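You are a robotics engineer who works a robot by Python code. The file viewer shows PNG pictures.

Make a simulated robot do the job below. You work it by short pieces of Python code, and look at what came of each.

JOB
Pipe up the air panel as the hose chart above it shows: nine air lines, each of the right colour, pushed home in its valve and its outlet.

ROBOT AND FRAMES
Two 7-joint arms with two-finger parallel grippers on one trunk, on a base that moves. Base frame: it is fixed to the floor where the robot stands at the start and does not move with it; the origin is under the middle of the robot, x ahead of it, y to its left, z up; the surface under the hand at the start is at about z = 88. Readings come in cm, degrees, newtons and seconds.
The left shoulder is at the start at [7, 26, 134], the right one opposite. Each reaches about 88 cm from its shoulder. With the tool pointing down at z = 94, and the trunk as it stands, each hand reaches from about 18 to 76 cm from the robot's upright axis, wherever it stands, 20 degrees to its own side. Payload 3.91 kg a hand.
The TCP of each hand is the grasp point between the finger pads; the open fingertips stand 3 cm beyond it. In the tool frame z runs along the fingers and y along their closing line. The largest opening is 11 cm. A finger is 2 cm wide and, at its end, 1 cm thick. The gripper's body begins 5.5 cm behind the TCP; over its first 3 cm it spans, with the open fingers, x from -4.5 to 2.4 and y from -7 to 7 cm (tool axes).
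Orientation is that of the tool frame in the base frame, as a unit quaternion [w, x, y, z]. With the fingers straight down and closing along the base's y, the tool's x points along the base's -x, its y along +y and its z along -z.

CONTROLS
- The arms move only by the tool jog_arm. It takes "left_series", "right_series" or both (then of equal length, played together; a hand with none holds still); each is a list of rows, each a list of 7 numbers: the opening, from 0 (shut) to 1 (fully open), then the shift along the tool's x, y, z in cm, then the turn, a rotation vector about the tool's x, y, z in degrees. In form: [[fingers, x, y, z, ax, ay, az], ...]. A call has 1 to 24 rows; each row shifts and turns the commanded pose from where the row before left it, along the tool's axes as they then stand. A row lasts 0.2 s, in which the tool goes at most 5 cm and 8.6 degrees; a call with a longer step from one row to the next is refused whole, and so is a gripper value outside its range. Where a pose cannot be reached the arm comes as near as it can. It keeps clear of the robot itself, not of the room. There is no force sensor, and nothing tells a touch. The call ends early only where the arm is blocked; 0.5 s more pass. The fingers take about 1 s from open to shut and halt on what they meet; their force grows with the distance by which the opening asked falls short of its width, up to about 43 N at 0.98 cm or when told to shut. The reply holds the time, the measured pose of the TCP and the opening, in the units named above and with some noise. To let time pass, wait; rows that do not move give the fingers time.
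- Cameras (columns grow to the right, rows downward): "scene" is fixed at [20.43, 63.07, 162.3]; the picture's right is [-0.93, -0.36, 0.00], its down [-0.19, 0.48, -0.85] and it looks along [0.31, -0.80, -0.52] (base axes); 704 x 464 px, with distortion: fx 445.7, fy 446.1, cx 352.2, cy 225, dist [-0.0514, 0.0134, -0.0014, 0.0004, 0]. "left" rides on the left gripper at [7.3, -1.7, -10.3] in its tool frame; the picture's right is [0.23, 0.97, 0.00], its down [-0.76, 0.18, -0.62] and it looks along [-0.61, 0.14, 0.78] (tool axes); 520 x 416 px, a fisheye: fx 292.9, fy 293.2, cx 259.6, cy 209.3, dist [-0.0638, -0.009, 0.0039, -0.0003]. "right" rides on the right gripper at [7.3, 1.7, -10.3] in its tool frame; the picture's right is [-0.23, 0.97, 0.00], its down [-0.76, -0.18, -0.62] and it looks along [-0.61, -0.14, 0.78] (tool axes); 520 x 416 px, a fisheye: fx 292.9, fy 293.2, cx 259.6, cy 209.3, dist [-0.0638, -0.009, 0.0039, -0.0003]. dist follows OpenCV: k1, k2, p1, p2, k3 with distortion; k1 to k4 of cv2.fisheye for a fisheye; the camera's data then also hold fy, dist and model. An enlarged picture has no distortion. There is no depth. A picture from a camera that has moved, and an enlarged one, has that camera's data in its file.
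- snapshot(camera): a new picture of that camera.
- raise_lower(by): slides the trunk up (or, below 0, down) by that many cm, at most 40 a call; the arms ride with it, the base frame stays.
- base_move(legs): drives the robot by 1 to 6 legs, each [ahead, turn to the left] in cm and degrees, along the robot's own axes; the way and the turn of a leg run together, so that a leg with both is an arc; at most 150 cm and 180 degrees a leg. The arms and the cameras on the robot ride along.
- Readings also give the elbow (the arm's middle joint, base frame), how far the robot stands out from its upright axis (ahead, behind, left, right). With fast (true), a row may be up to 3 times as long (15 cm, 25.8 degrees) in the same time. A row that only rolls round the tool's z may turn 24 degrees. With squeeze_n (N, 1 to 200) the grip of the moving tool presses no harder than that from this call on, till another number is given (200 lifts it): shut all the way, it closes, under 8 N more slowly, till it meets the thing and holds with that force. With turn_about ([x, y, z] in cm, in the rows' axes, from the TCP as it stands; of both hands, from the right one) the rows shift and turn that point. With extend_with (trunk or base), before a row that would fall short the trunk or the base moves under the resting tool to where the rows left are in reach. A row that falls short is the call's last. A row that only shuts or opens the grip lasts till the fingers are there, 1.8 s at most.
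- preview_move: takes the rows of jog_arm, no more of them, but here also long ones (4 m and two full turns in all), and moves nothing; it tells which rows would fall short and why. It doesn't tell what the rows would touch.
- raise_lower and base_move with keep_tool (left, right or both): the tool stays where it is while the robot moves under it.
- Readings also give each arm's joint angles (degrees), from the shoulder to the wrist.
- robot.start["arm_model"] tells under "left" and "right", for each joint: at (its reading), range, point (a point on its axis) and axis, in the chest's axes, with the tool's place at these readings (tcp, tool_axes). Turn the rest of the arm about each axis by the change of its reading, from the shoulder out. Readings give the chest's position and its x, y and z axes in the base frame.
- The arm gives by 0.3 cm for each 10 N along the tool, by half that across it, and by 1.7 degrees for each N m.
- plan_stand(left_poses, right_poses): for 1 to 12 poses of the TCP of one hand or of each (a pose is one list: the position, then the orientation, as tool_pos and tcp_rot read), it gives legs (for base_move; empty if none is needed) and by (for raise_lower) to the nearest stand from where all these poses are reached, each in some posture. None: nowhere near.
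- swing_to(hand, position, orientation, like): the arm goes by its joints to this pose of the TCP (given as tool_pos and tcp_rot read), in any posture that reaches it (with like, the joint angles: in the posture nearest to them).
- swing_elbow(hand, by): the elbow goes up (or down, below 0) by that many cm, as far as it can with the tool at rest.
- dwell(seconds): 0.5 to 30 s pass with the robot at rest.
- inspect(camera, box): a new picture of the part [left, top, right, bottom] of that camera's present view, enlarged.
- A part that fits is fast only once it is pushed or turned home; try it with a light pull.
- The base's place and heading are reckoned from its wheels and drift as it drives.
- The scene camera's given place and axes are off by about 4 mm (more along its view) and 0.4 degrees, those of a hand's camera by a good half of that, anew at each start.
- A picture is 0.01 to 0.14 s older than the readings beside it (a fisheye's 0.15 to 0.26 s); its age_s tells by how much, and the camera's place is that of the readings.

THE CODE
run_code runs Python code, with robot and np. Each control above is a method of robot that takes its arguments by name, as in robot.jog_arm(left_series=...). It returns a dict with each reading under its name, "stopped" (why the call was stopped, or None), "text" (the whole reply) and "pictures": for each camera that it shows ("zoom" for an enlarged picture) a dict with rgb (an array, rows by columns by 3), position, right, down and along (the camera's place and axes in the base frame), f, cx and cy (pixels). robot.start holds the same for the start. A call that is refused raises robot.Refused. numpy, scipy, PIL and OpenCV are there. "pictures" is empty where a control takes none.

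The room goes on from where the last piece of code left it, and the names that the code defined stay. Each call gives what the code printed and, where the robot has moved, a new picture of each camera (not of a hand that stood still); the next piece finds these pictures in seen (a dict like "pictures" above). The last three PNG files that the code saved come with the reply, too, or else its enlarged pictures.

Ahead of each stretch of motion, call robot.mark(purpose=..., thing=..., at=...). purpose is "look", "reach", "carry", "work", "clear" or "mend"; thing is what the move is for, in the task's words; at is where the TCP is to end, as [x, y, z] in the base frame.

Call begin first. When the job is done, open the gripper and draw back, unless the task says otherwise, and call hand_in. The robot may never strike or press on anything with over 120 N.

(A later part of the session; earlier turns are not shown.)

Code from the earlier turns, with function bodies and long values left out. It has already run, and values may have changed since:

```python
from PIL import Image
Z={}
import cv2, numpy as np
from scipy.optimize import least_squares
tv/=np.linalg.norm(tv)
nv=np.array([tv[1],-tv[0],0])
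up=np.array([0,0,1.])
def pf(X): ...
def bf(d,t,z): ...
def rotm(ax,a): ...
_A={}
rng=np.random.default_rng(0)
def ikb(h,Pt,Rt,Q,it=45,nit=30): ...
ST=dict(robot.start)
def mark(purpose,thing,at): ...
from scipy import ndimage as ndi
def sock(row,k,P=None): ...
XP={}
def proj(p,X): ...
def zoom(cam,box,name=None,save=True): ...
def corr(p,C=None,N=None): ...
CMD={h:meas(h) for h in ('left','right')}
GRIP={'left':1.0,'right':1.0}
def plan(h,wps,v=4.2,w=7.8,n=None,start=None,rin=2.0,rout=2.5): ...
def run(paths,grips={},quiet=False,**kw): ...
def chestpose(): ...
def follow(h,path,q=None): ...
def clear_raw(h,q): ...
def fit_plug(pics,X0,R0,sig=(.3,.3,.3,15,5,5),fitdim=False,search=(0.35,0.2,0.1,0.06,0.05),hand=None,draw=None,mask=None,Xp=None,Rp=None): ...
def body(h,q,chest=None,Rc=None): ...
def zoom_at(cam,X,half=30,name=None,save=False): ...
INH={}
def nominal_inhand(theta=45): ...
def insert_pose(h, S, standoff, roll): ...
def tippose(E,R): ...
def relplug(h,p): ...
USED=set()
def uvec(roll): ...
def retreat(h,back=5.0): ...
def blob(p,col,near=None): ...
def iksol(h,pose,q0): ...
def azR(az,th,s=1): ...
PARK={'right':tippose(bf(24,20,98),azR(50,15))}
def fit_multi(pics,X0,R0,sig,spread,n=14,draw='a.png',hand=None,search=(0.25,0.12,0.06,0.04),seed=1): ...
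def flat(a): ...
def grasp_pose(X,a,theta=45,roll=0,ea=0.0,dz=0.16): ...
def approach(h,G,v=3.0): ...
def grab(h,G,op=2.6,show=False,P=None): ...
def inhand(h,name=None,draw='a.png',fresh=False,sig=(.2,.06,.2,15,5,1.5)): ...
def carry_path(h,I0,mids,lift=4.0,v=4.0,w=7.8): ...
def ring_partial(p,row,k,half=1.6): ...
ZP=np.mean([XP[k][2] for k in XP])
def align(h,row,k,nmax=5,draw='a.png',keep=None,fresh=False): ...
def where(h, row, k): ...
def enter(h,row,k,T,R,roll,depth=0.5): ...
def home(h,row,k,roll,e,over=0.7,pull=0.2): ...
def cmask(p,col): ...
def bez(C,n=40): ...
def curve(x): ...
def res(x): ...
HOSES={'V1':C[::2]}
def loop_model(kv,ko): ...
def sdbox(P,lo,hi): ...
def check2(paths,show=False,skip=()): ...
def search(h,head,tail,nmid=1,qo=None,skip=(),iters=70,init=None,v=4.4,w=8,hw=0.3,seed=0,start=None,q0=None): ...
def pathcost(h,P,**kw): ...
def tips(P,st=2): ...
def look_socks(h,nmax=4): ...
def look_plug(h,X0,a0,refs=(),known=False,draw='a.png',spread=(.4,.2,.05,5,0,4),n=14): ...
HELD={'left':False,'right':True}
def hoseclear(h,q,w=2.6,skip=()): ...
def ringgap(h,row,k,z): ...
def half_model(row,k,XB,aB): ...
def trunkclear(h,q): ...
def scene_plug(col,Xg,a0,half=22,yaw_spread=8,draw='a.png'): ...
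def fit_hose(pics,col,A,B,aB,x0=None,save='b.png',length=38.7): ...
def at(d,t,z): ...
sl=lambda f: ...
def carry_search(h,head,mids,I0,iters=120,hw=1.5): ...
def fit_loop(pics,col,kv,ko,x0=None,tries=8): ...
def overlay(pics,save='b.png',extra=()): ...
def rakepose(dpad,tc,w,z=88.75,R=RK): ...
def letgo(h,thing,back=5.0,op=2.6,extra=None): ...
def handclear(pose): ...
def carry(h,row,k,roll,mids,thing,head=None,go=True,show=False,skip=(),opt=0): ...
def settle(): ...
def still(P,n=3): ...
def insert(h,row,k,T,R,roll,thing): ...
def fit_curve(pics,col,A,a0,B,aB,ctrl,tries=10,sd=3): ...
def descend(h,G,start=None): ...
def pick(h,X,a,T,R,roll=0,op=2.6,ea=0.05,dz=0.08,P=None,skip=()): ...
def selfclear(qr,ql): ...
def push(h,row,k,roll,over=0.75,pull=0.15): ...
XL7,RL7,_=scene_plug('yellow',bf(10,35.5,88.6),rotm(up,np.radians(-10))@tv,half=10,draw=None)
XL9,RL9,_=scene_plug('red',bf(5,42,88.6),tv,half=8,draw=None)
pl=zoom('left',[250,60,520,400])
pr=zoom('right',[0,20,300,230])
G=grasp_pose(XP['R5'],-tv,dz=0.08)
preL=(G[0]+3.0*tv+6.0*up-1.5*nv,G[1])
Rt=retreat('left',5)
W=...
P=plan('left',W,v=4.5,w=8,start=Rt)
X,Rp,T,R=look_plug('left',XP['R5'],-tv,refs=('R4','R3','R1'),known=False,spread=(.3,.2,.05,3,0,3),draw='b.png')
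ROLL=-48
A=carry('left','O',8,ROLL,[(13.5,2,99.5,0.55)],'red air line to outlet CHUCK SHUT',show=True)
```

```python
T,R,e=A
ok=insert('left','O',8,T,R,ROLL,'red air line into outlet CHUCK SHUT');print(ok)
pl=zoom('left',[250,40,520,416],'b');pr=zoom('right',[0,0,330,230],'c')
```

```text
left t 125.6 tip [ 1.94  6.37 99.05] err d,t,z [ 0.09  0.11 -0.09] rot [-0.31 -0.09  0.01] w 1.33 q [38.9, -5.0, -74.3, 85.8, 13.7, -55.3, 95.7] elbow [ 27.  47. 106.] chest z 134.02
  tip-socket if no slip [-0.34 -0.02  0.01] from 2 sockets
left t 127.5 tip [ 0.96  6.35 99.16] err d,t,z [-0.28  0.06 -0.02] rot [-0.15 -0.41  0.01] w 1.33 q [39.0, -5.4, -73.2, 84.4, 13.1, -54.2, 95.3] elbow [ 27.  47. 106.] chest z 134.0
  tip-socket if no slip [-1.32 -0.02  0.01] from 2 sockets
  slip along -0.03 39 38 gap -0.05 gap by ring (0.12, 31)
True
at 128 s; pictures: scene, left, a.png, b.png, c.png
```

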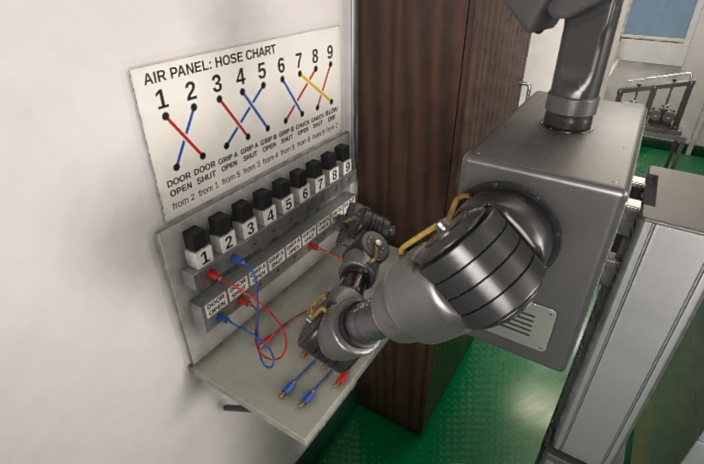

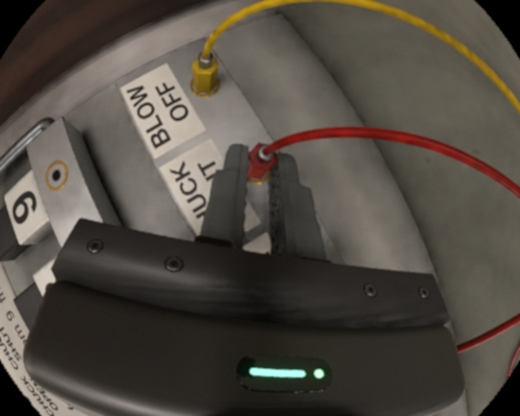

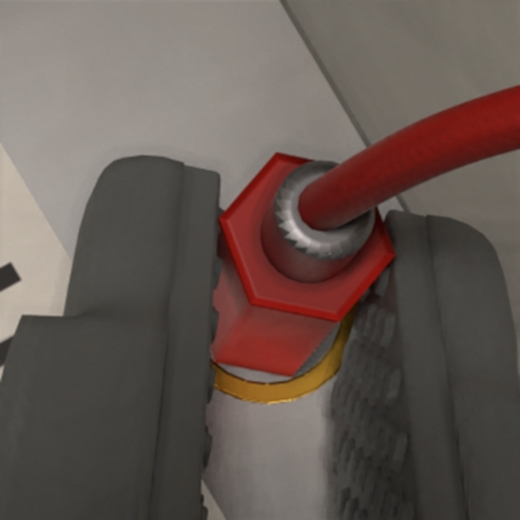

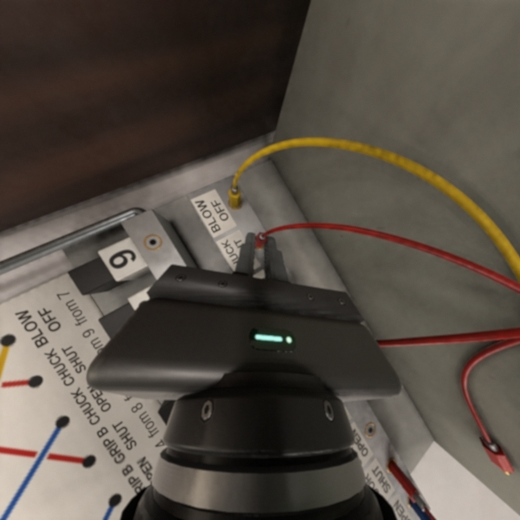

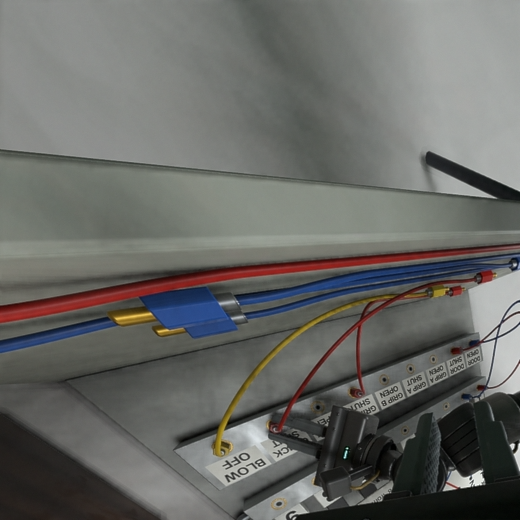

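```python
HELD['left']=False
def allsols(h,pose_,n=60,chest=None,Rc=None):
    if chest is None: chest,Rc=chestpose()
    rg=_A[h][5];Pt=np.tile(Rc.T@(pose_[0]-chest),(n,1));Rt=np.tile(Rc.T@pose_[1],(n,1,1))
    Q,e,m,pts=ikb(h,Pt,Rt,rng.uniform(rg[:,0],rg[:,1],(n,7)),it=35,nit=0)
    out=[]
    for q,ee,mm in zip(Q,e,m):
        if ee<0.1:
            c=clear_raw(h,q);out.append((round(min(c['cabinet'],c['panel']+2,c['wall'],trunkclear(h,q)+2,mm/2),1),round(c['cabinet'],1),round(mm),q.round(0).astype(int).tolist(),pf(body(h,q)[5][1]).round(0).astype(int).tolist()))
    return sorted(out,reverse=True)
INH['right']=(np.array([0.1,0,2.9]),nominal_inhand()[1])
for k,rolls in ((9,(-10,0,10,20)),(8,(0,15,30,40)),(7,(0,20,40)),(6,(20,40))):
    for ro in rolls:
        for so in (3,-1.5):
            s=allsols('right',insert_pose('right',sock('V',k),so,ro),100);print('V',k,ro,so,s[:1])
for nm,X,yw in (('L9',XL9,5),('L7',XL7,6),('L7',XL7,18),('L7',XL7,30),('L5',bf(14.5,39,88.66),0),('L5',bf(14.5,39,88.66),8)):
    s=allsols('right',grasp_pose(X,rotm(up,np.radians(-yw))@tv),100);print(nm,yw,s[:2])
```

```text
V 9 -10 3 [(np.float64(2.4), 6.4, 5, [18, -1, 3, 137, -19, -110, 8], [37, 2, 99])]
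V 9 -10 -1.5 [(np.float64(4.3), 5.9, 9, [23, -5, 8, 128, -29, -106, 12], [34, 4, 100])]
V 9 0 3 [(np.float64(2.6), 5.3, 5, [20, -12, 14, 137, -13, -110, -7], [36, 8, 100])]
V 9 0 -1.5 [(np.float64(4.6), 5.3, 9, [22, -3, 5, 128, -3, -106, -4], [34, 3, 100])]
V 9 10 3 [(np.float64(1.7), 3.4, 3, [19, -2, 4, 136, 20, -112, -16], [36, 2, 99])]
V 9 10 -1.5 [(3.4, 3.4, 8, [23, -3, 4, 128, 21, -107, -18], [34, 3, 101])]
V 9 20 3 [(np.float64(0.2), 0.8, 0, [20, 8, -5, 135, 51, -115, -25], [36, -4, 100])]
V 9 20 -1.5 [(0.8, 0.8, 5, [28, -16, 21, 127, 17, -110, -27], [32, 10, 103])]
V 8 0 3 [(np.float64(2.3), 7.5, 5, [19, 2, -10, 136, -7, -110, 17], [36, 1, 99])]
V 8 0 -1.5 [(np.float64(4.4), 6.3, 9, [23, 1, -9, 128, -7, -106, 16], [34, 1, 100])]
V 8 15 3 [(np.float64(3.3), 5.0, 7, [19, 8, -17, 137, 31, -108, -1], [36, -3, 99])]
V 8 15 -1.5 [(3.3, 3.3, 10, [24, 7, -18, 128, 39, -105, -9], [33, -2, 101])]
V 8 30 3 [(np.float64(2.1), 2.6, 4, [22, 12, -21, 136, 68, -111, -20], [35, -5, 100])]
V 8 30 -1.5 [(np.float64(1.6), 4.5, 3, [25, -20, 14, 127, 27, -108, -25], [33, 13, 103])]
V 8 40 3 [(-4.4, -4.4, 10, [36, 50, -29, 134, -63, -38, 149], [35, -27, 115])]
V 8 40 -1.5 [(np.float64(0.5), 2.3, 1, [26, -7, 2, 125, 66, -114, -39], [32, 6, 102])]
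V 7 0 3 [(np.float64(2.7), 7.2, 5, [124, -2, -142, 133, -55, -42, -143], [19, 4, 153])]
V 7 0 -1.5 [(np.float64(1.3), 13.6, 3, [25, -20, 7, 124, -56, -109, 40], [33, 14, 103])]
V 7 20 3 [(np.float64(4.2), 10.4, 8, [17, -2, -16, 136, 17, -105, 11], [37, 3, 99])]
V 7 20 -1.5 [(np.float64(6.3), 9.5, 13, [22, -3, -15, 127, 23, -102, 4], [34, 4, 100])]
V 7 40 3 [(np.float64(4.3), 7.5, 9, [20, 2, -22, 135, 72, -106, -20], [36, 1, 99])]
V 7 40 -1.5 [(np.float64(0.6), 6.6, 1, [27, 0, -20, 125, 83, -107, -33], [32, 2, 102])]
V 6 20 3 [(np.float64(5.9), 7.8, 12, [21, 1, -29, 132, 8, -103, 33], [35, 2, 100])]
V 6 20 -1.5 [(6.4, 7.5, 16, [25, 0, -28, 124, 17, -99, 23], [33, 3, 101])]
V 6 40 3 [(np.float64(4.1), 12.8, 11, [18, -6, -27, 133, 58, -98, -8], [37, 6, 99])]
V 6 40 -1.5 [(np.float64(4.1), 11.8, 8, [25, -8, -25, 124, 76, -99, -26], [33, 8, 101])]
L9 5 [(2.3, 16.0, 6, [32, -17, -8, 58, -68, -56, -2], [30, 13, 105]), (2.3, 14.0, 9, [34, -14, -16, 58, -68, -48, 5], [28, 11, 105])]
L7 6 [(3.7, 3.7, 9, [29, 5, -32, 84, -75, -35, 31], [31, 0, 102]), (np.float64(3.6), 4.5, 7, [28, 3, -29, 84, -77, -37, 29], [31, 0, 102])]
L7 18 [(np.float64(6.3), 8.0, 13, [21, 1, -24, 91, -71, -47, 32], [35, 2, 100]), (np.float64(6.1), 8.2, 12, [21, 0, -24, 91, -72, -48, 32], [35, 2, 100])]
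L7 30 [(np.float64(8.1), 8.5, 26, [17, 3, -32, 98, -56, -53, 36], [38, 1, 99]), (np.float64(6.6), 10.6, 23, [15, 0, -27, 98, -58, -55, 32], [39, 2, 98])]
L5 0 [(np.float64(5.5), 5.8, 11, [30, 2, -40, 84, -73, -35, 32], [30, 2, 102]), (5.2, 5.2, 12, [31, 2, -42, 85, -72, -34, 33], [30, 2, 103])]
L5 8 [(np.float64(7.0), 7.4, 14, [25, 1, -36, 90, -70, -42, 34], [33, 3, 101]), (np.float64(6.6), 7.9, 13, [24, 0, -35, 89, -71, -43, 33], [34, 3, 100])]
at 128 s; pictures: none, as the robot has not moved
```

```python
print({k:(np.round(pf(v),1) if np.ndim(v)==1 else v) for k,v in XP.items()})
print(PARK, GRIP, HELD, USED, list(HOSES))
r=robot.snapshot(camera='scene')
from PIL import Image
Image.fromarray(r['pictures']['scene']['rgb']).resize((1408,928)).save('sc.png')
```

```text
zoom (cam, box, name=None, save=True)
least_squares (fun, x0, jac='2-point', bounds=(-inf, inf), method='trf', ftol=1e-08, xtol=1e-08, gtol=1e-08, x_scale=None, loss='linear', f_scale=1.0, diff_step=None, tr_solver=None, tr_options=None, jac_sparsity=None, max_nfev=None, verbose=0, args=(), kwargs=None, callback=None, workers=None)
camR (p)
norm_xy (p, u, v)
ray (p, u, v)
proj (p, X)
tri (obs)
onplane (p, u, v, n, d0)
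pf (X)
bf (d, t, z)
rotm (ax, a)
fk (h, q)
ik (h, p, Rt, q0, it=60, null=0.0, qref=None)
margin (h, q)
toolR (a, theta, top=True, roll=0)
sols (h, p, Rt, chest, n=14, Rc=array([[1., 0., 0.],
       [0., 1., 0.],
       [0., 0., 1.]]))
rotb (ax, a)
fkb (h, Q)
ikb (h, Pt, Rt, Q, it=45, nit=30)
bestmargin (h, poses, chest, head=0, n=10)
pose (P, a, th, top=True, roll=0)
scan (h, dd, tt, zz, th, top, head=-11)
q2R (q)
R2q (R)
intool (p, u, v, R, T, axis, val)
drawbox (im, p, R, T, lo, hi, col)
scan2 (dd, tt, zz, th=45, head=-11, top=False)
showpath (h, qa, qb, chest, Rc, n=9)
upd (r)
cur (h)
mark (purpose, thing, at)
corr (p, C=None, N=None)
panelR (P)
sock (row, k, P=None)
rectify (p, X, e1, e2, half=1.8, res=0.02)
find_sock (p, row, k, half=1.9, hand=None)
rows_from (p0, R0, path, grips)
add_socks (n, thr=0.72, skip=(), verbose=True)
toolpose (p, N=None)
BA (verbose=True)
setframe ()
warp (c, w)
unwarp (d, w)
meas (h)
dense (wps, rounds=4)
plan (h, wps, v=4.2, w=7.8, n=None, start=None, rin=2.0, rout=2.5)
series (h, path, grip)
preview (**paths)
run (paths, grips={}, quiet=False, **kw)
report (h)
chestpose ()
body (h, q, chest=None, Rc=None)
clear (h, q)
follow (h, path, q=None)
selfclear (qr, ql)
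check (h, path, q=None, qo=None, show=False)
res (x)
minimize (fun, x0, args=(), method=None, jac=None, hess=None, hessp=None, bounds=None, constraints=(), tol=None, callback=None, options=None)
trunkclear (h, q)
clear_raw (h, q)
cost (qv)
swing (h, q)
plugR (a, roll=0, u=None)
plug_samples (c, D)
plug_pts (S, D)
plug_occl (P, c, S, D)
finger_occl (Pw, cw, T, R, w)
fit_plug (pics, X0, R0, sig=(0.3, 0.3, 0.3, 15, 5, 5), fitdim=False, search=(0.35, 0.2, 0.1, 0.06, 0.05), hand=None, draw=None, mask=None, Xp=None, Rp=None)
desc (X, R)
obs_plug (n, k, fitdim=False, draw=None, sig=(0.3, 0.3, 0.01, 1, 0.5, 3), put=True)
grasp_pose (X, a, theta=45, roll=0, ea=0.0, dz=0.16)
zoom_at (cam, X, half=30, name=None, save=False)
nominal_inhand (theta=45)
inhand (h, name=None, draw='a.png', fresh=False, sig=(0.2, 0.06, 0.2, 15, 5, 1.5))
insert_pose (h, S, standoff, roll)
tippose (E, R)
relplug (h, p)
visible_socks (h, maxang=52)
localize (obs, g, sp=0.15, sr=0.12)
align (h, row, k, nmax=5, draw='a.png', keep=None, fresh=False)
scene_check (h, row, k, T, R, save='b.png')
relcmd (h, T, R, target)
uvec (roll)
seat (row, k, pics, R0=None, hand=None, draw='a.png', d0=1.25)
retreat (h, back=5.0)
find_plug (pics, X0, a0, draw='a.png', span=1.0, yaws=(-15, 0, 15), z=None)
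blob (p, col, near=None)
iksol (h, pose, q0)
azR (az, th, s=1)
fit_multi (pics, X0, R0, sig, spread, n=14, draw='a.png', hand=None, search=(0.25, 0.12, 0.06, 0.04), seed=1)
flat (a)
approach (h, G, v=3.0)
grab (h, G, op=2.6, show=False, P=None)
carry_path (h, I0, mids, lift=4.0, v=4.0, w=7.8)
ring_partial (p, row, k, half=1.6)
where (h, row, k)
enter (h, row, k, T, R, roll, depth=0.5)
home (h, row, k, roll, e, over=0.7, pull=0.2)
cmask (p, col)
comb (N, k, *, exact=False, repetition=False)
bez (C, n=40)
curve (x)
loop_model (kv, ko)
sdbox (P, lo, hi)
hoseclear (h, q, w=2.6, skip=())
check2 (paths, show=False, skip=())
pathcost (h, P, **kw)
search (h, head, tail, nmid=1, qo=None, skip=(), iters=70, init=None, v=4.4, w=8, hw=0.3, seed=0, start=None, q0=None)
tips (P, st=2)
look_socks (h, nmax=4)
look_plug (h, X0, a0, refs=(), known=False, draw='a.png', spread=(0.4, 0.2, 0.05, 5, 0, 4), n=14)
sl (f)
insert (h, row, k, T, R, roll, thing)
push (h, row, k, roll, over=0.75, pull=0.15)
ringgap (h, row, k, z)
half_model (row, k, XB, aB)
scene_plug (col, Xg, a0, half=22, yaw_spread=8, draw='a.png')
fit_hose (pics, col, A, B, aB, x0=None, save='b.png', length=38.7)
still (P, n=3)
at (d, t, z)
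carry_search (h, head, mids, I0, iters=120, hw=1.5)
fit_loop (pics, col, kv, ko, x0=None, tries=8)
overlay (pics, save='b.png', extra=())
rakepose (dpad, tc, w, z=88.75, R=array([[-0.16,  0.97,  0.16],
       [ 0.69,  0.23, -0.69],
       [-0.71,  0.  , -0.71]]))
letgo (h, thing, back=5.0, op=2.6, extra=None)
handclear (pose)
settle ()
fit_curve (pics, col, A, a0, B, aB, ctrl, tries=10, sd=3)
descend (h, G, start=None)
pick (h, X, a, T, R, roll=0, op=2.6, ea=0.05, dz=0.08, P=None, skip=())
allsols (h, pose_, n=60, chest=None, Rc=None)
{'R1': array([24.8, -0.7, 88.7]), 'L1': array([25.2, 42.1, 88.7]), 'R2': array([22.1,  7. , 88.7]), 'L2': array([22.1, 49.8, 88.7]), 'R3': array([20.2, -3.1, 88.7]), 'L3': array([20.2, 39.7, 88.7]), 'R4': array([17.5,  7.3, 88.7]), 'L4': array([17.5, 50. , 88.7]), 'R5': array([14.4, -2.8, 88.7]), 'L5': array([14.5, 40. , 88.7]), 'R6': array([12.6,  6.9, 88.7]), 'L6': array([11.3, 49.7, 88.7]), 'R7': array([ 9. , -2.3, 88.7]), 'L7': array([ 9.6, 40.5, 88.7]), 'R8': array([ 6.5,  9.7, 88.7]), 'L8': array([ 6.5, 52.4, 88.7]), 'R9': array([ 3.1, -2. , 88.7]), 'L9': array([ 4.9, 40.7, 88.7])}
{'right': (array([ 32.89, -19.64,  98.26]), array([[-0.07, -0.55,  0.83],
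       [-0.05,  0.83,  0.55],
       [-1.  ,  0.  , -0.09]])), 'left': (array([ 47.37,  23.87, 102.52]), array([[-0.07,  0.92,  0.39],
       [ 0.16,  0.4 , -0.9 ],
       [-0.98, -0.  , -0.17]]))} {'left': 0.0, 'right': 0.23636363636363636} {'left': False, 'right': False} {('O', 1), ('O', 8), ('V', 2), ('O', 6), ('V', 1), ('O', 9), ('O', 2)} ['V1', 'V2', 'O6', 'O9']
at 128 s; pictures: sc.png
```

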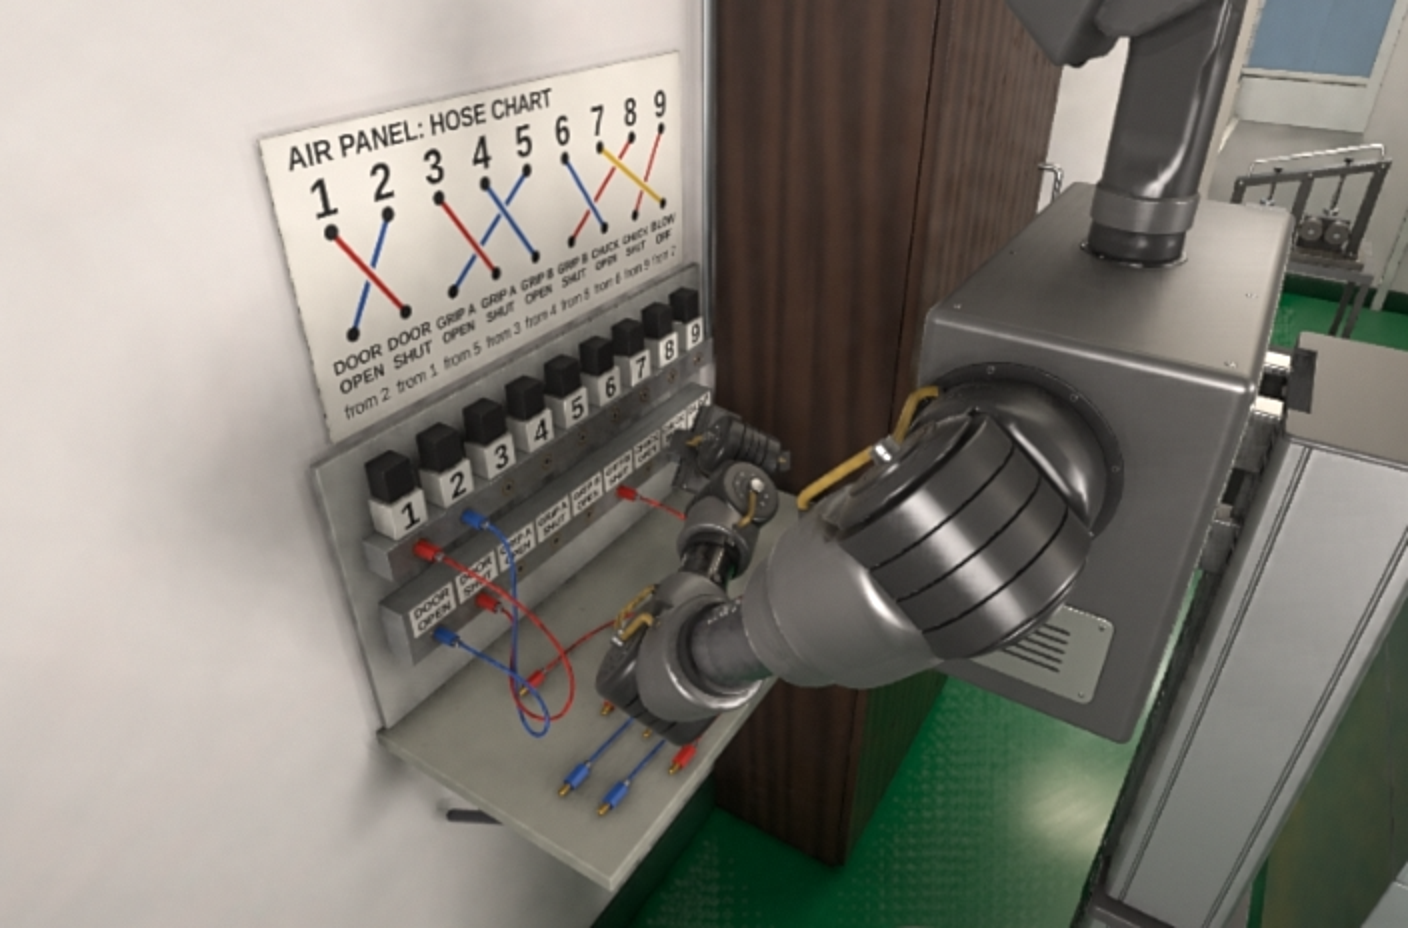

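```python
HOSES['O8']=half_model('O',8,bf(14.5,39.5,ZP),tv)
h='left'
print(tips([CMD[h]],1),np.round(ST['left_joint angles']))
Rt=retreat(h,6)
qo=np.array(ST['right_joint angles'])
PL=tippose(bf(27,52,103),azR(62,14,-1))
W=search(h,[Rt],[PL],nmid=1,qo=qo,iters=60,hw=1.0)
P=[CMD[h]]+plan(h,W,v=4.4,w=7.8,rin=1.5)
print(tips(P));print(check2({h:P},True))
```

```text
[[1, 6, 99]] [ 39.  -5. -73.  84.  13. -54.  95.]
search 7.5 [[-2.0, -0.0, -0.0, -0.0, -9.0, -10.0]]
[[1, 6, 99], [5, 10, 101], [9, 17, 102], [12, 23, 102], [15, 30, 103], [19, 38, 103], [23, 45, 103], [26, 51, 103]]
left 16 rows {'cab': 17.0, 'panel': 5.0, 'shelf': 9.2, 'trunk': 7.9, 'margin': 9.0, 'err': 0.0} hose (0.3, 'finger', 'O8@d3') row 1 end q [  36.   86. -104.  132.   22.   17.   37.] elbow [ 48.  91. 129.]
    [(0.3, 'finger'), (0.8, 'finger'), (3.7, 'finger'), (2.5, 'finger'), (1.7, 'finger'), (4.3, 'finger'), (7.3, 'finger'), (7.7, 'hand'), (5.6, 'hand'), (4.4, 'hand'), (4.4, 'hand'), (5.5, 'finger'), (5.4, 'finger'), (7.5, 'finger'), (9.6, 'finger'), (10.5, 'finger')]
arm to arm 5.0 | every row is in reach
True
at 128 s; pictures: scene
```

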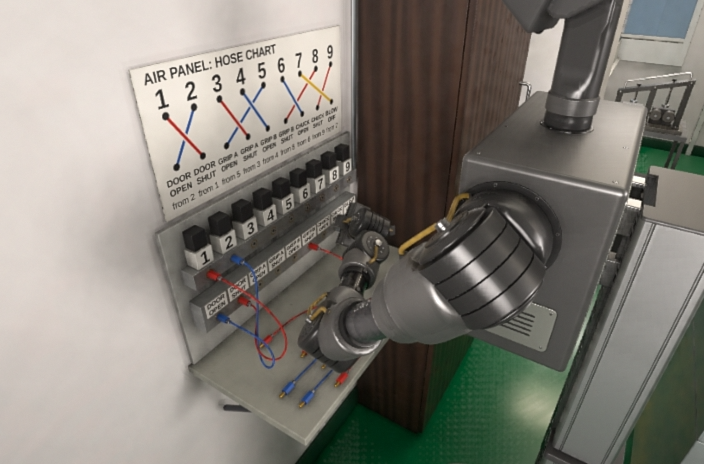

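```python
mark('clear','red air line in outlet CHUCK SHUT',PL[0]);HELD['left']=False
r=run({'left':still(P,2)},{'left':2.6/11})
PARK['left']=PL
ps=zoom('scene',[190,170,400,420],None,False)
pr=robot.snapshot(camera='right')['pictures']['right'];pl=robot.snapshot(camera='left')['pictures']['left']
Image.fromarray(zoom('scene',[215,190,415,400],None,False)['rgb']).save('a.png')
```

```text
left t 131.5 tip [ 27.22  51.94 103.05] err d,t,z [ 0.21 -0.06  0.05] rot [ 0.13  0.11 -0.18] w 2.67 q [32.3, 85.8, -100.1, 132.4, 21.1, 17.1, 37.3] elbow [ 48.  91. 129.] chest z 134.12
at 132 s; pictures: scene, left, a.png
```

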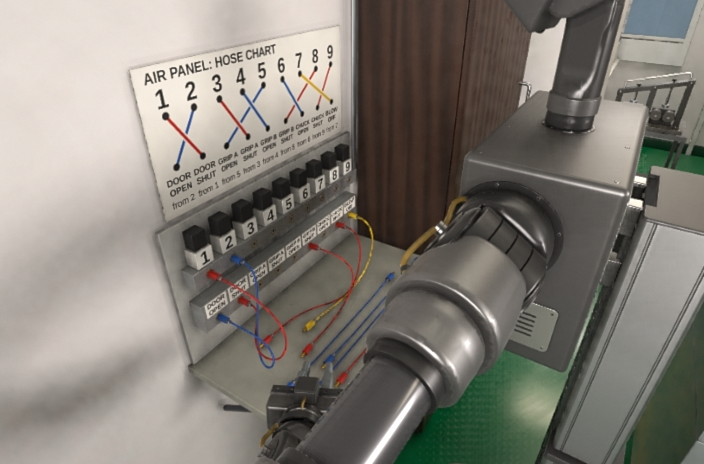

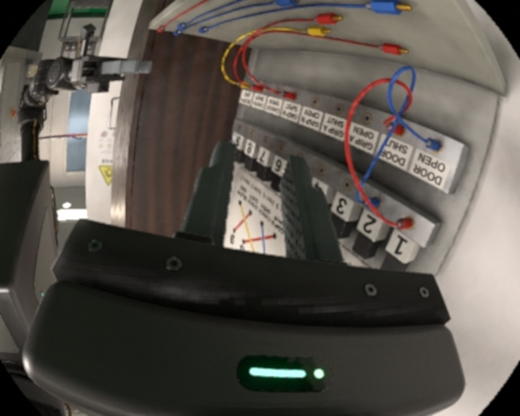

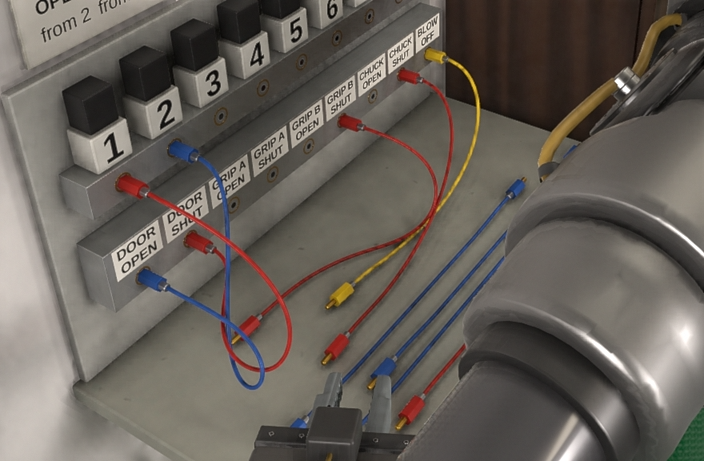

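```python
XL9,RL9,_=scene_plug('red',bf(5.1,42.4,ZP),tv,half=10,draw=None)
XL7,RL7,_=scene_plug('yellow',bf(10.3,33.9,ZP),tv,half=10,draw=None)
XL5,RL5,_=scene_plug('red',bf(14.5,39.5,ZP),tv,half=10,draw=None)
ps=zoom('scene',[215,190,415,400],None,False)
pl=zoom('left',[200,0,440,130],None,False)
pr=robot.snapshot(camera='right')['pictures']['right'];Image.fromarray(pr['rgb']).resize((1040,832)).save('c.png')
pics=[ps,pl]
for nm,col,k,X,R_ in (('O6','red',6,XL9,RL9),('O8','red',8,XL5,RL5),('O9','yellow',9,XL7,RL7)):
    t0=6.2*(9-k);A=sock('O',k)-3.2*nv;a=flat(R_[:,0]);B=X-2*a;d1,t1,_=pf(B)
    HOSES[nm]=fit_curve(pics,col,A,-nv,B,a,[(14,t0+2,95),(max(d1,10)+1,(t0+t1)/2,88.5)],tries=6,sd=1.5)
overlay(pics)
```

```text
blob [ 5.12 42.04 88.66] fit [ 5.11 42.41 88.62] yaw(from +t toward the panel) -0.4 pitch -0.1 roll -3.6 66 60
blob [10.33 33.19 88.66] fit [10.35 33.3  88.65] yaw(from +t toward the panel) 2.0 pitch 0.7 roll -3.5 85 77
blob [14.47 39.37 88.66] fit [14.45 39.53 88.61] yaw(from +t toward the panel) -3.8 pitch 1.0 roll -0.8 85 70
red 0.09 [[3, 19, 99], [8, 18, 98], [11, 18, 97], [13, 18, 95], [13, 19, 93], [13, 20, 91], [11, 22, 89], [10, 24, 89], [7, 27, 88], [6, 33, 88]]
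red 0.03 [[3, 6, 99], [6, 7, 98], [9, 8, 97], [10, 11, 95], [11, 14, 93], [12, 17, 91], [13, 21, 90], [14, 25, 89], [14, 29, 89], [14, 33, 89]]
yellow 0.45 [[3, 0, 99], [5, 0, 99], [8, 1, 97], [9, 3, 95], [11, 6, 93], [12, 9, 92], [12, 14, 90], [12, 18, 89], [11, 23, 89], [11, 27, 89]]
at 132 s; pictures: c.png, b.png
```

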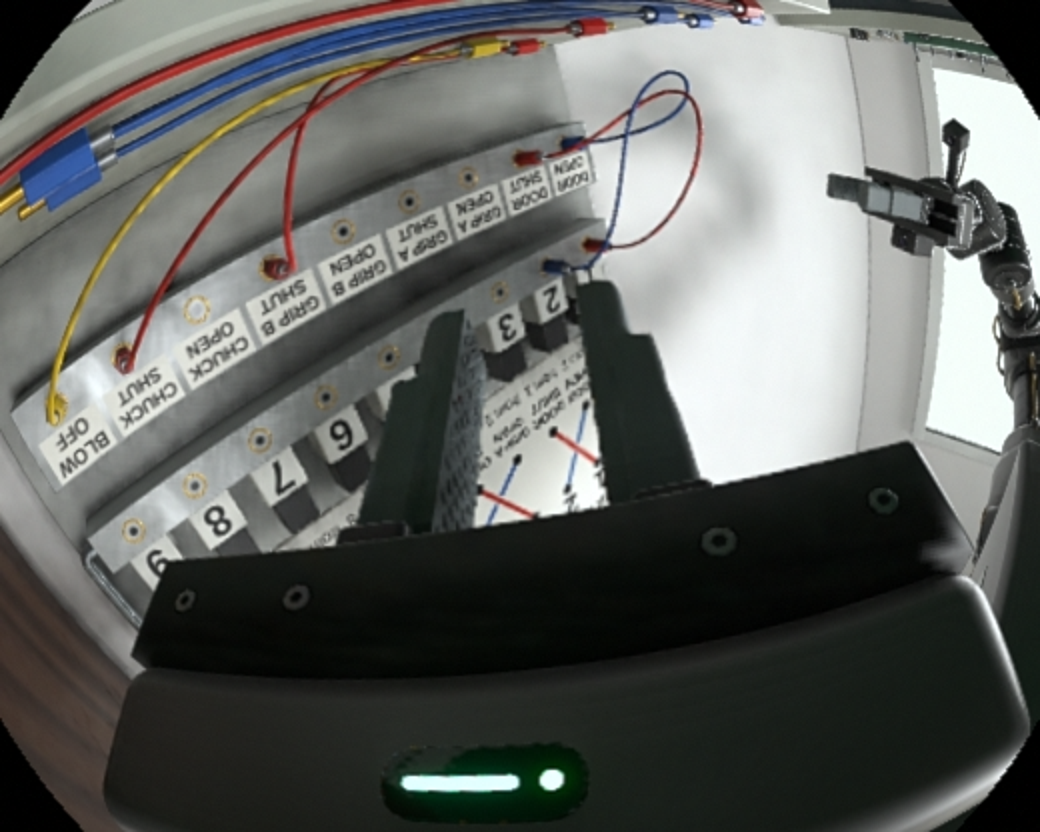

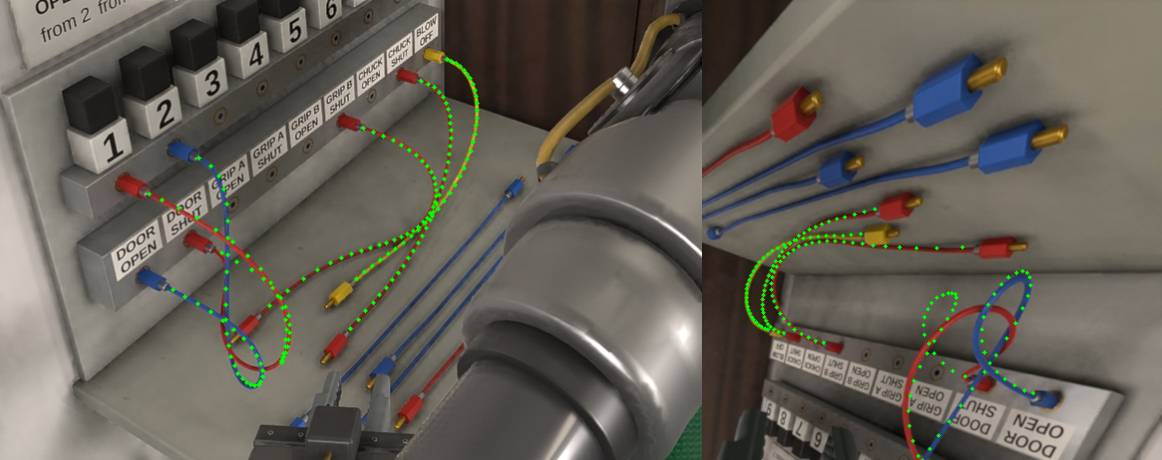

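```python
Xc=bf(12,21,90)
z1=zoom_at('scene',Xc,20);z2=zoom_at('right',Xc,45);z3=zoom_at('left',Xc,30)
Image.fromarray(np.hstack([cv2.resize(z['rgb'],(int(z['rgb'].shape[1]*560/z['rgb'].shape[0]),560)) for z in (z1,z2,z3)])).save('a.png')
pl2=zoom('left',[310,40,490,250],None,False);pr2=zoom('right',[240,15,380,155],None,False)
pics=[ps,pl2,pr2]
HOSES['V1']=fit_loop(pics,'red',1,2);HOSES['V2']=fit_loop(pics,'blue',2,1);overlay(pics)
```

```text
red 1 2 5.84 [[3, 50, 110], [10, 48, 108], [14, 47, 104], [16, 48, 100], [16, 49, 97], [16, 49, 95], [14, 48, 95], [13, 46, 96], [11, 44, 97], [8, 43, 98]]
blue 2 1 2.73 [[3, 43, 110], [7, 44, 108], [8, 46, 105], [9, 47, 100], [10, 49, 96], [11, 50, 94], [13, 51, 93], [14, 52, 94], [13, 51, 97], [10, 50, 98]]
at 132 s; pictures: a.png, b.png
```

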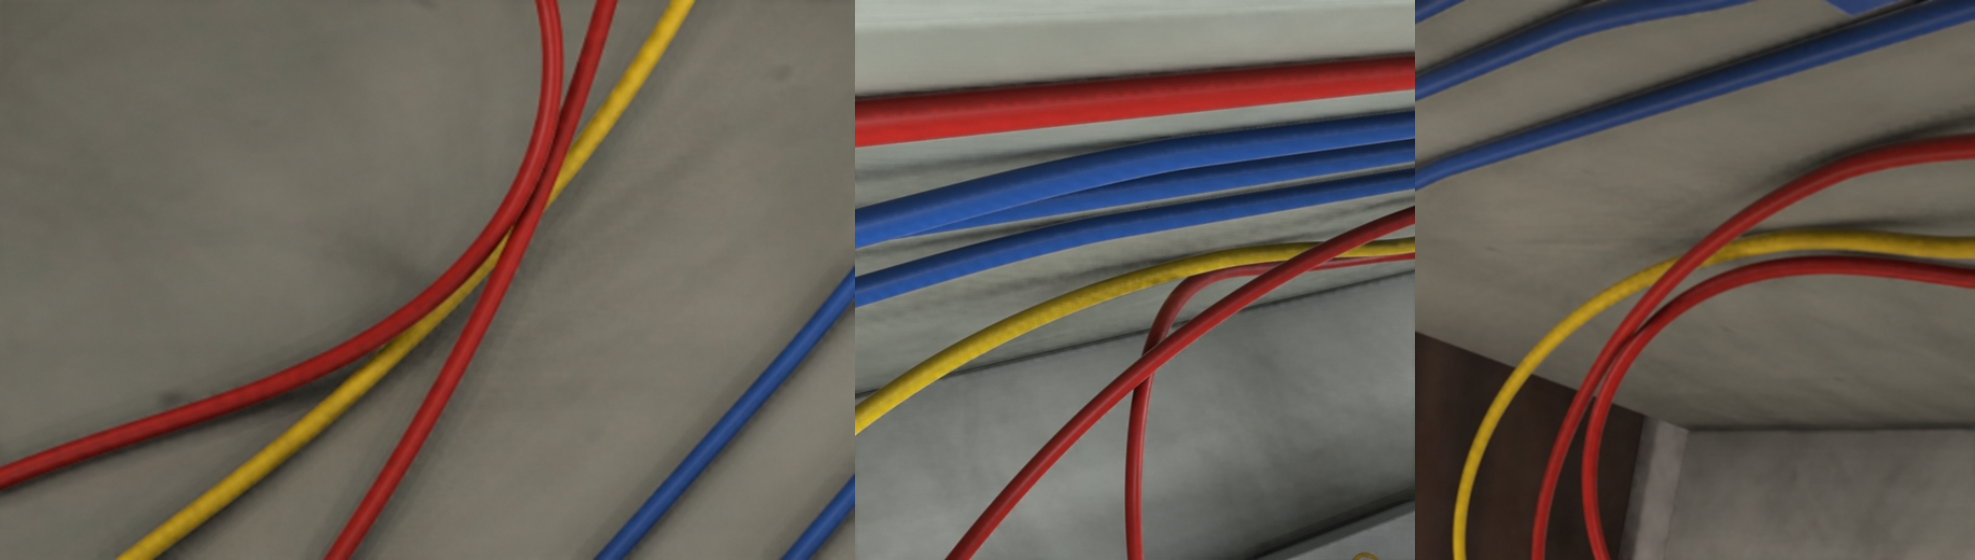

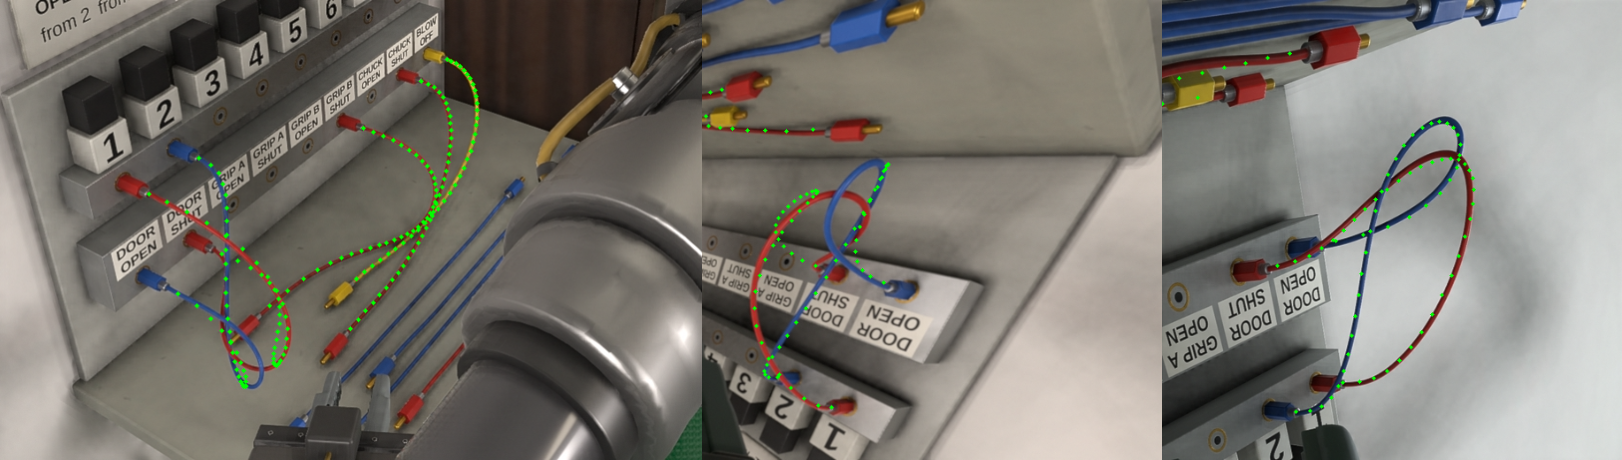

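```python
from scipy.interpolate import BSpline
def fit_loop2(pics,col,kv,ko,C0=None,tries=6,nc=7,sd=2.0,seed=0):
    A=sock('V',kv)-3.2*nv;B=sock('O',ko)-3.2*nv
    C0=loop_model(kv,ko) if C0 is None else C0
    n=nc+4;kn=np.r_[[0]*3,np.linspace(0,1,n-2),[1]*3];Bm=BSpline.design_matrix(np.linspace(0,1,70),kn,3).toarray()
    L=np.r_[0,np.cumsum(np.linalg.norm(np.diff(C0,axis=0),axis=1))];C1=np.array([np.interp(np.linspace(0,L[-1],70),L,C0[:,j]) for j in range(3)]).T
    x0=np.linalg.lstsq(Bm,C1,rcond=None)[0][2:-2].ravel();s0=38.7/(n-3)/3
    DTs=[ndi.distance_transform_edt(~cmask(p,col)) for p in pics];Q=[corr(p) for p in pics]
    def curve(x): return Bm@np.vstack([A,A-nv*s0,x.reshape(-1,3),B-nv*s0,B])
    def res(x):
        C=curve(x);out=[]
        for q,D in zip(Q,DTs):
            u=proj(q,C[2:-2]);H,W=D.shape;ins=(u[:,0]>0)&(u[:,0]<W)&(u[:,1]>0)&(u[:,1]<H)&((C[2:-2]-q['position'])@q['along']>1)
            out.append(np.minimum(3,ndi.map_coordinates(D,np.nan_to_num(u[:,::-1].T),order=1,mode='nearest')*ins*np.linalg.norm(C[2:-2]-q['position'],axis=1)/q['f']))
        d=np.diff(C,axis=0);l=np.linalg.norm(d,axis=1)
        return np.concatenate(out+[(l-38.7/69)*2.0,np.diff(d,axis=0).ravel()*1.2,(x-x0)*0.005])
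    g=np.random.default_rng(seed);best=None
    for j in range(tries):
        xs=(x0 if best is None or j%2 else best.x)+(np.cumsum(g.normal(size=(nc,3)),axis=0)*0.4+g.normal(size=3)*0.7).ravel()*sd*(j>0)
        s=least_squares(res,xs,loss='soft_l1',f_scale=0.3,diff_step=1e-3,max_nfev=40)
        if best is None or s.cost<best.cost:best=s
    C=curve(best.x);print(col,kv,ko,round(best.cost,2),np.array([pf(c) for c in C[::7]]).round(0).astype(int).tolist());return C
HOSES['V1']=fit_loop2(pics,'red',1,2,HOSES['V1'],tries=10);HOSES['V2']=fit_loop2(pics,'blue',2,1,HOSES['V2'],tries=10);overlay(pics)
h='right';print(np.round(ST['right_joint angles']))
a5=flat(RL5[:,0])
for yaw in (0,6,12):
    a=rotm(up,np.radians(-yaw))@tv
    G=grasp_pose(XL5,a);print(yaw,round(float(np.degrees(np.arctan2(a@nv,a@tv)))),allsols(h,G)[:3])
I0=insert_pose(h,sock('V',9),2.5,0);print(allsols(h,I0)[:4])
```

```text
red 1 2 4.61 [[3, 50, 110], [7, 49, 109], [11, 48, 107], [14, 48, 104], [16, 47, 101], [16, 49, 97], [14, 50, 95], [12, 47, 95], [10, 43, 97], [7, 43, 98]]
blue 2 1 1.78 [[3, 43, 110], [6, 44, 108], [8, 46, 105], [8, 47, 101], [10, 48, 98], [13, 50, 97], [15, 50, 96], [13, 49, 97], [10, 49, 98], [6, 50, 99]]
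[-19.  48. -57. 131.  22.   2.  10.]
0 0 [(np.float64(6.0), 6.1, 12, [30, 1, -40, 83, -72, -34, 31], [30, 2, 103]), (5.0, 5.0, 12, [81, 2, -135, 92, 0, -6, 82], [14, 2, 126]), (np.float64(3.7), 8.4, 7, [28, -2, -33, 82, -77, -39, 27], [32, 4, 102])]
6 6 [(2.9, 2.9, 20, [77, 6, -127, 94, -6, -13, 81], [15, 0, 124]), (np.float64(2.7), 12.6, 5, [21, -7, -23, 85, -79, -50, 25], [36, 7, 100]), (1.6, 1.6, 26, [36, 8, -57, 90, -58, -30, 43], [28, -2, 104])]
12 12 [(np.float64(5.5), 5.5, 11, [81, 1, -136, 97, 2, -20, 91], [14, 3, 126]), (np.float64(4.9), 11.6, 13, [19, -4, -29, 90, -71, -50, 29], [36, 6, 100]), (np.float64(3.4), 6.8, 7, [83, -1, -140, 97, 5, -20, 94], [14, 4, 127])]
[(np.float64(3.1), 3.4, 6, [19, 13, -12, 136, 20, -109, -3], [36, -7, 100]), (np.float64(3.0), 5.3, 6, [21, -14, 17, 136, -16, -109, -7], [36, 10, 101]), (np.float64(3.0), 5.3, 6, [20, -11, 13, 136, -11, -109, -6], [36, 8, 100]), (np.float64(3.0), 5.3, 6, [19, -9, 11, 136, -9, -109, -6], [36, 7, 100])]
at 132 s; pictures: b.png
```

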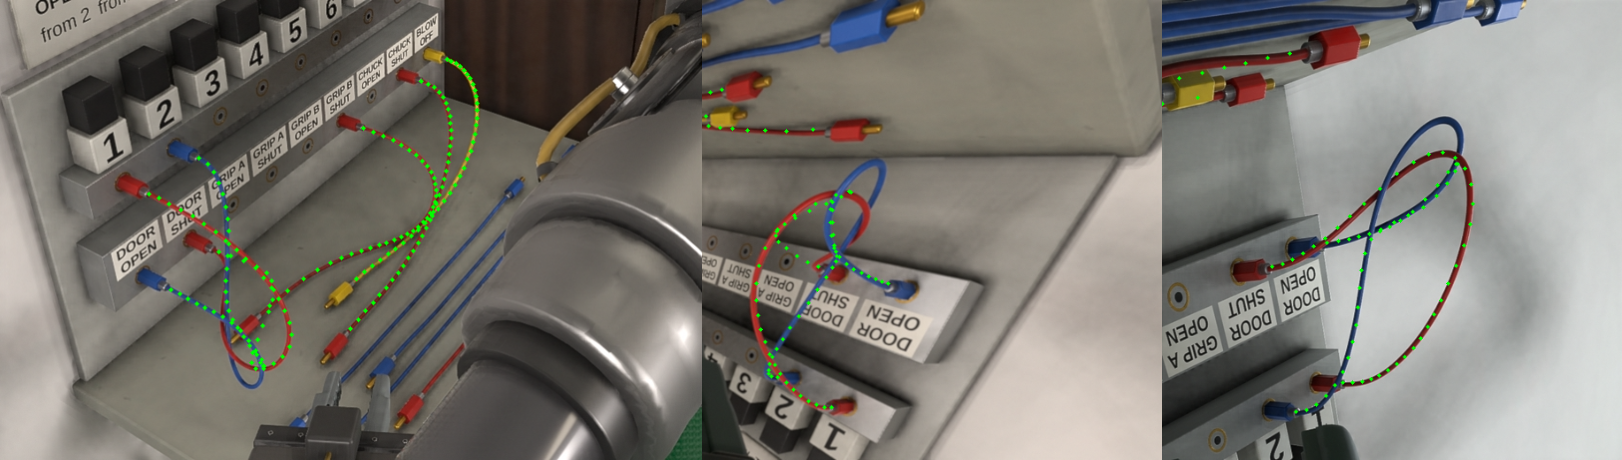

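```python
def poly(pts): return np.array([bf(*p) for p in pts])
HOSES['V1']=fit_loop2(pics,'red',1,2,poly([(3.2,49.6,110),(11,48,107),(16,47,101),(16,48,96),(13,50,94.5),(10,49,95.5),(7,45,98),(3.2,43.4,99)]),tries=2,sd=.5)
HOSES['V2']=fit_loop2(pics,'blue',2,1,poly([(3.2,43.4,110),(8,46,105),(10,49,96),(13,51,92.5),(15,50,94),(13,49,97),(6,50,99),(3.2,49.6,99)]),tries=2,sd=.5);overlay(pics)
def yawv(y,s=1): return np.cos(np.radians(y))*tv*s+np.sin(np.radians(y))*nv
def pregrasp(X,a,roll=0,back=3,upz=6):
    G=grasp_pose(X,a,roll=roll);return (G[0]-back*flat(a)+upz*up,G[1]),G
h='right';qo=np.array(ST['left_joint angles'])
a=yawv(2);PG,G=pregrasp(XL5,a,back=2,upz=5)
P=plan(h,[PG]);F=follow(h,P+descend(h,G,PG))
for q,e in F[::2]+[F[-1]]: print(q.round(0),round(e,2),pf(body(h,q)[5][1]).round(0),{k:round(v,1) for k,v in clear_raw(h,q).items()})
```

```text
red 1 2 1.44 [[3, 50, 110], [7, 49, 109], [10, 48, 107], [13, 48, 105], [16, 47, 102], [17, 48, 98], [15, 50, 95], [11, 50, 95], [8, 48, 97], [6, 45, 99]]
blue 2 1 0.99 [[3, 43, 110], [7, 44, 109], [8, 46, 105], [9, 47, 101], [10, 48, 97], [11, 50, 94], [14, 51, 94], [14, 50, 96], [11, 49, 98], [7, 50, 99]]
[-16.  48. -57. 131.  20.  -2.  10.] 0.0 [ 58. -25. 108.] {'cabinet': 16.3, 'wall': 33.7, 'panel': 30.6, 'shelf': 10.2}
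[ -0.  44. -59. 131.   4. -19.  18.] 0.0 [ 50. -23. 105.] {'cabinet': 11.8, 'wall': 28.6, 'panel': 25.5, 'shelf': 7.2}
[ 20.  38. -64. 126. -17. -30.  35.] 0.0 [ 40. -20. 105.] {'cabinet': 5.1, 'wall': 23.2, 'panel': 20.1, 'shelf': 5.0}
[ 38.  28. -69. 116. -38. -29.  53.] 0.0 [ 29. -14. 107.] {'cabinet': -4.4, 'wall': 17.8, 'panel': 14.7, 'shelf': 6.6}
[ 50.  17. -72. 101. -52. -22.  59.] 0.0 [ 23.  -7. 111.] {'cabinet': -4.0, 'wall': 12.4, 'panel': 9.3, 'shelf': 8.1}
[ 51.  14. -73.  97. -53. -20.  57.] 0.0 [ 22.  -5. 111.] {'cabinet': -2.4, 'wall': 11.3, 'panel': 8.2, 'shelf': 7.6}
[ 48.  12. -74.  91. -49. -20.  52.] 0.0 [ 23.  -4. 110.] {'cabinet': -1.0, 'wall': 11.4, 'panel': 8.3, 'shelf': 4.6}
[ 47.  12. -75.  89. -47. -19.  50.] 0.0 [ 23.  -4. 109.] {'cabinet': -0.6, 'wall': 11.5, 'panel': 8.4, 'shelf': 3.3}
[ 47.  12. -75.  89. -47. -19.  50.] 0.0 [ 23.  -4. 109.] {'cabinet': -0.6, 'wall': 11.5, 'panel': 8.4, 'shelf': 3.3}
at 132 s; pictures: b.png
```

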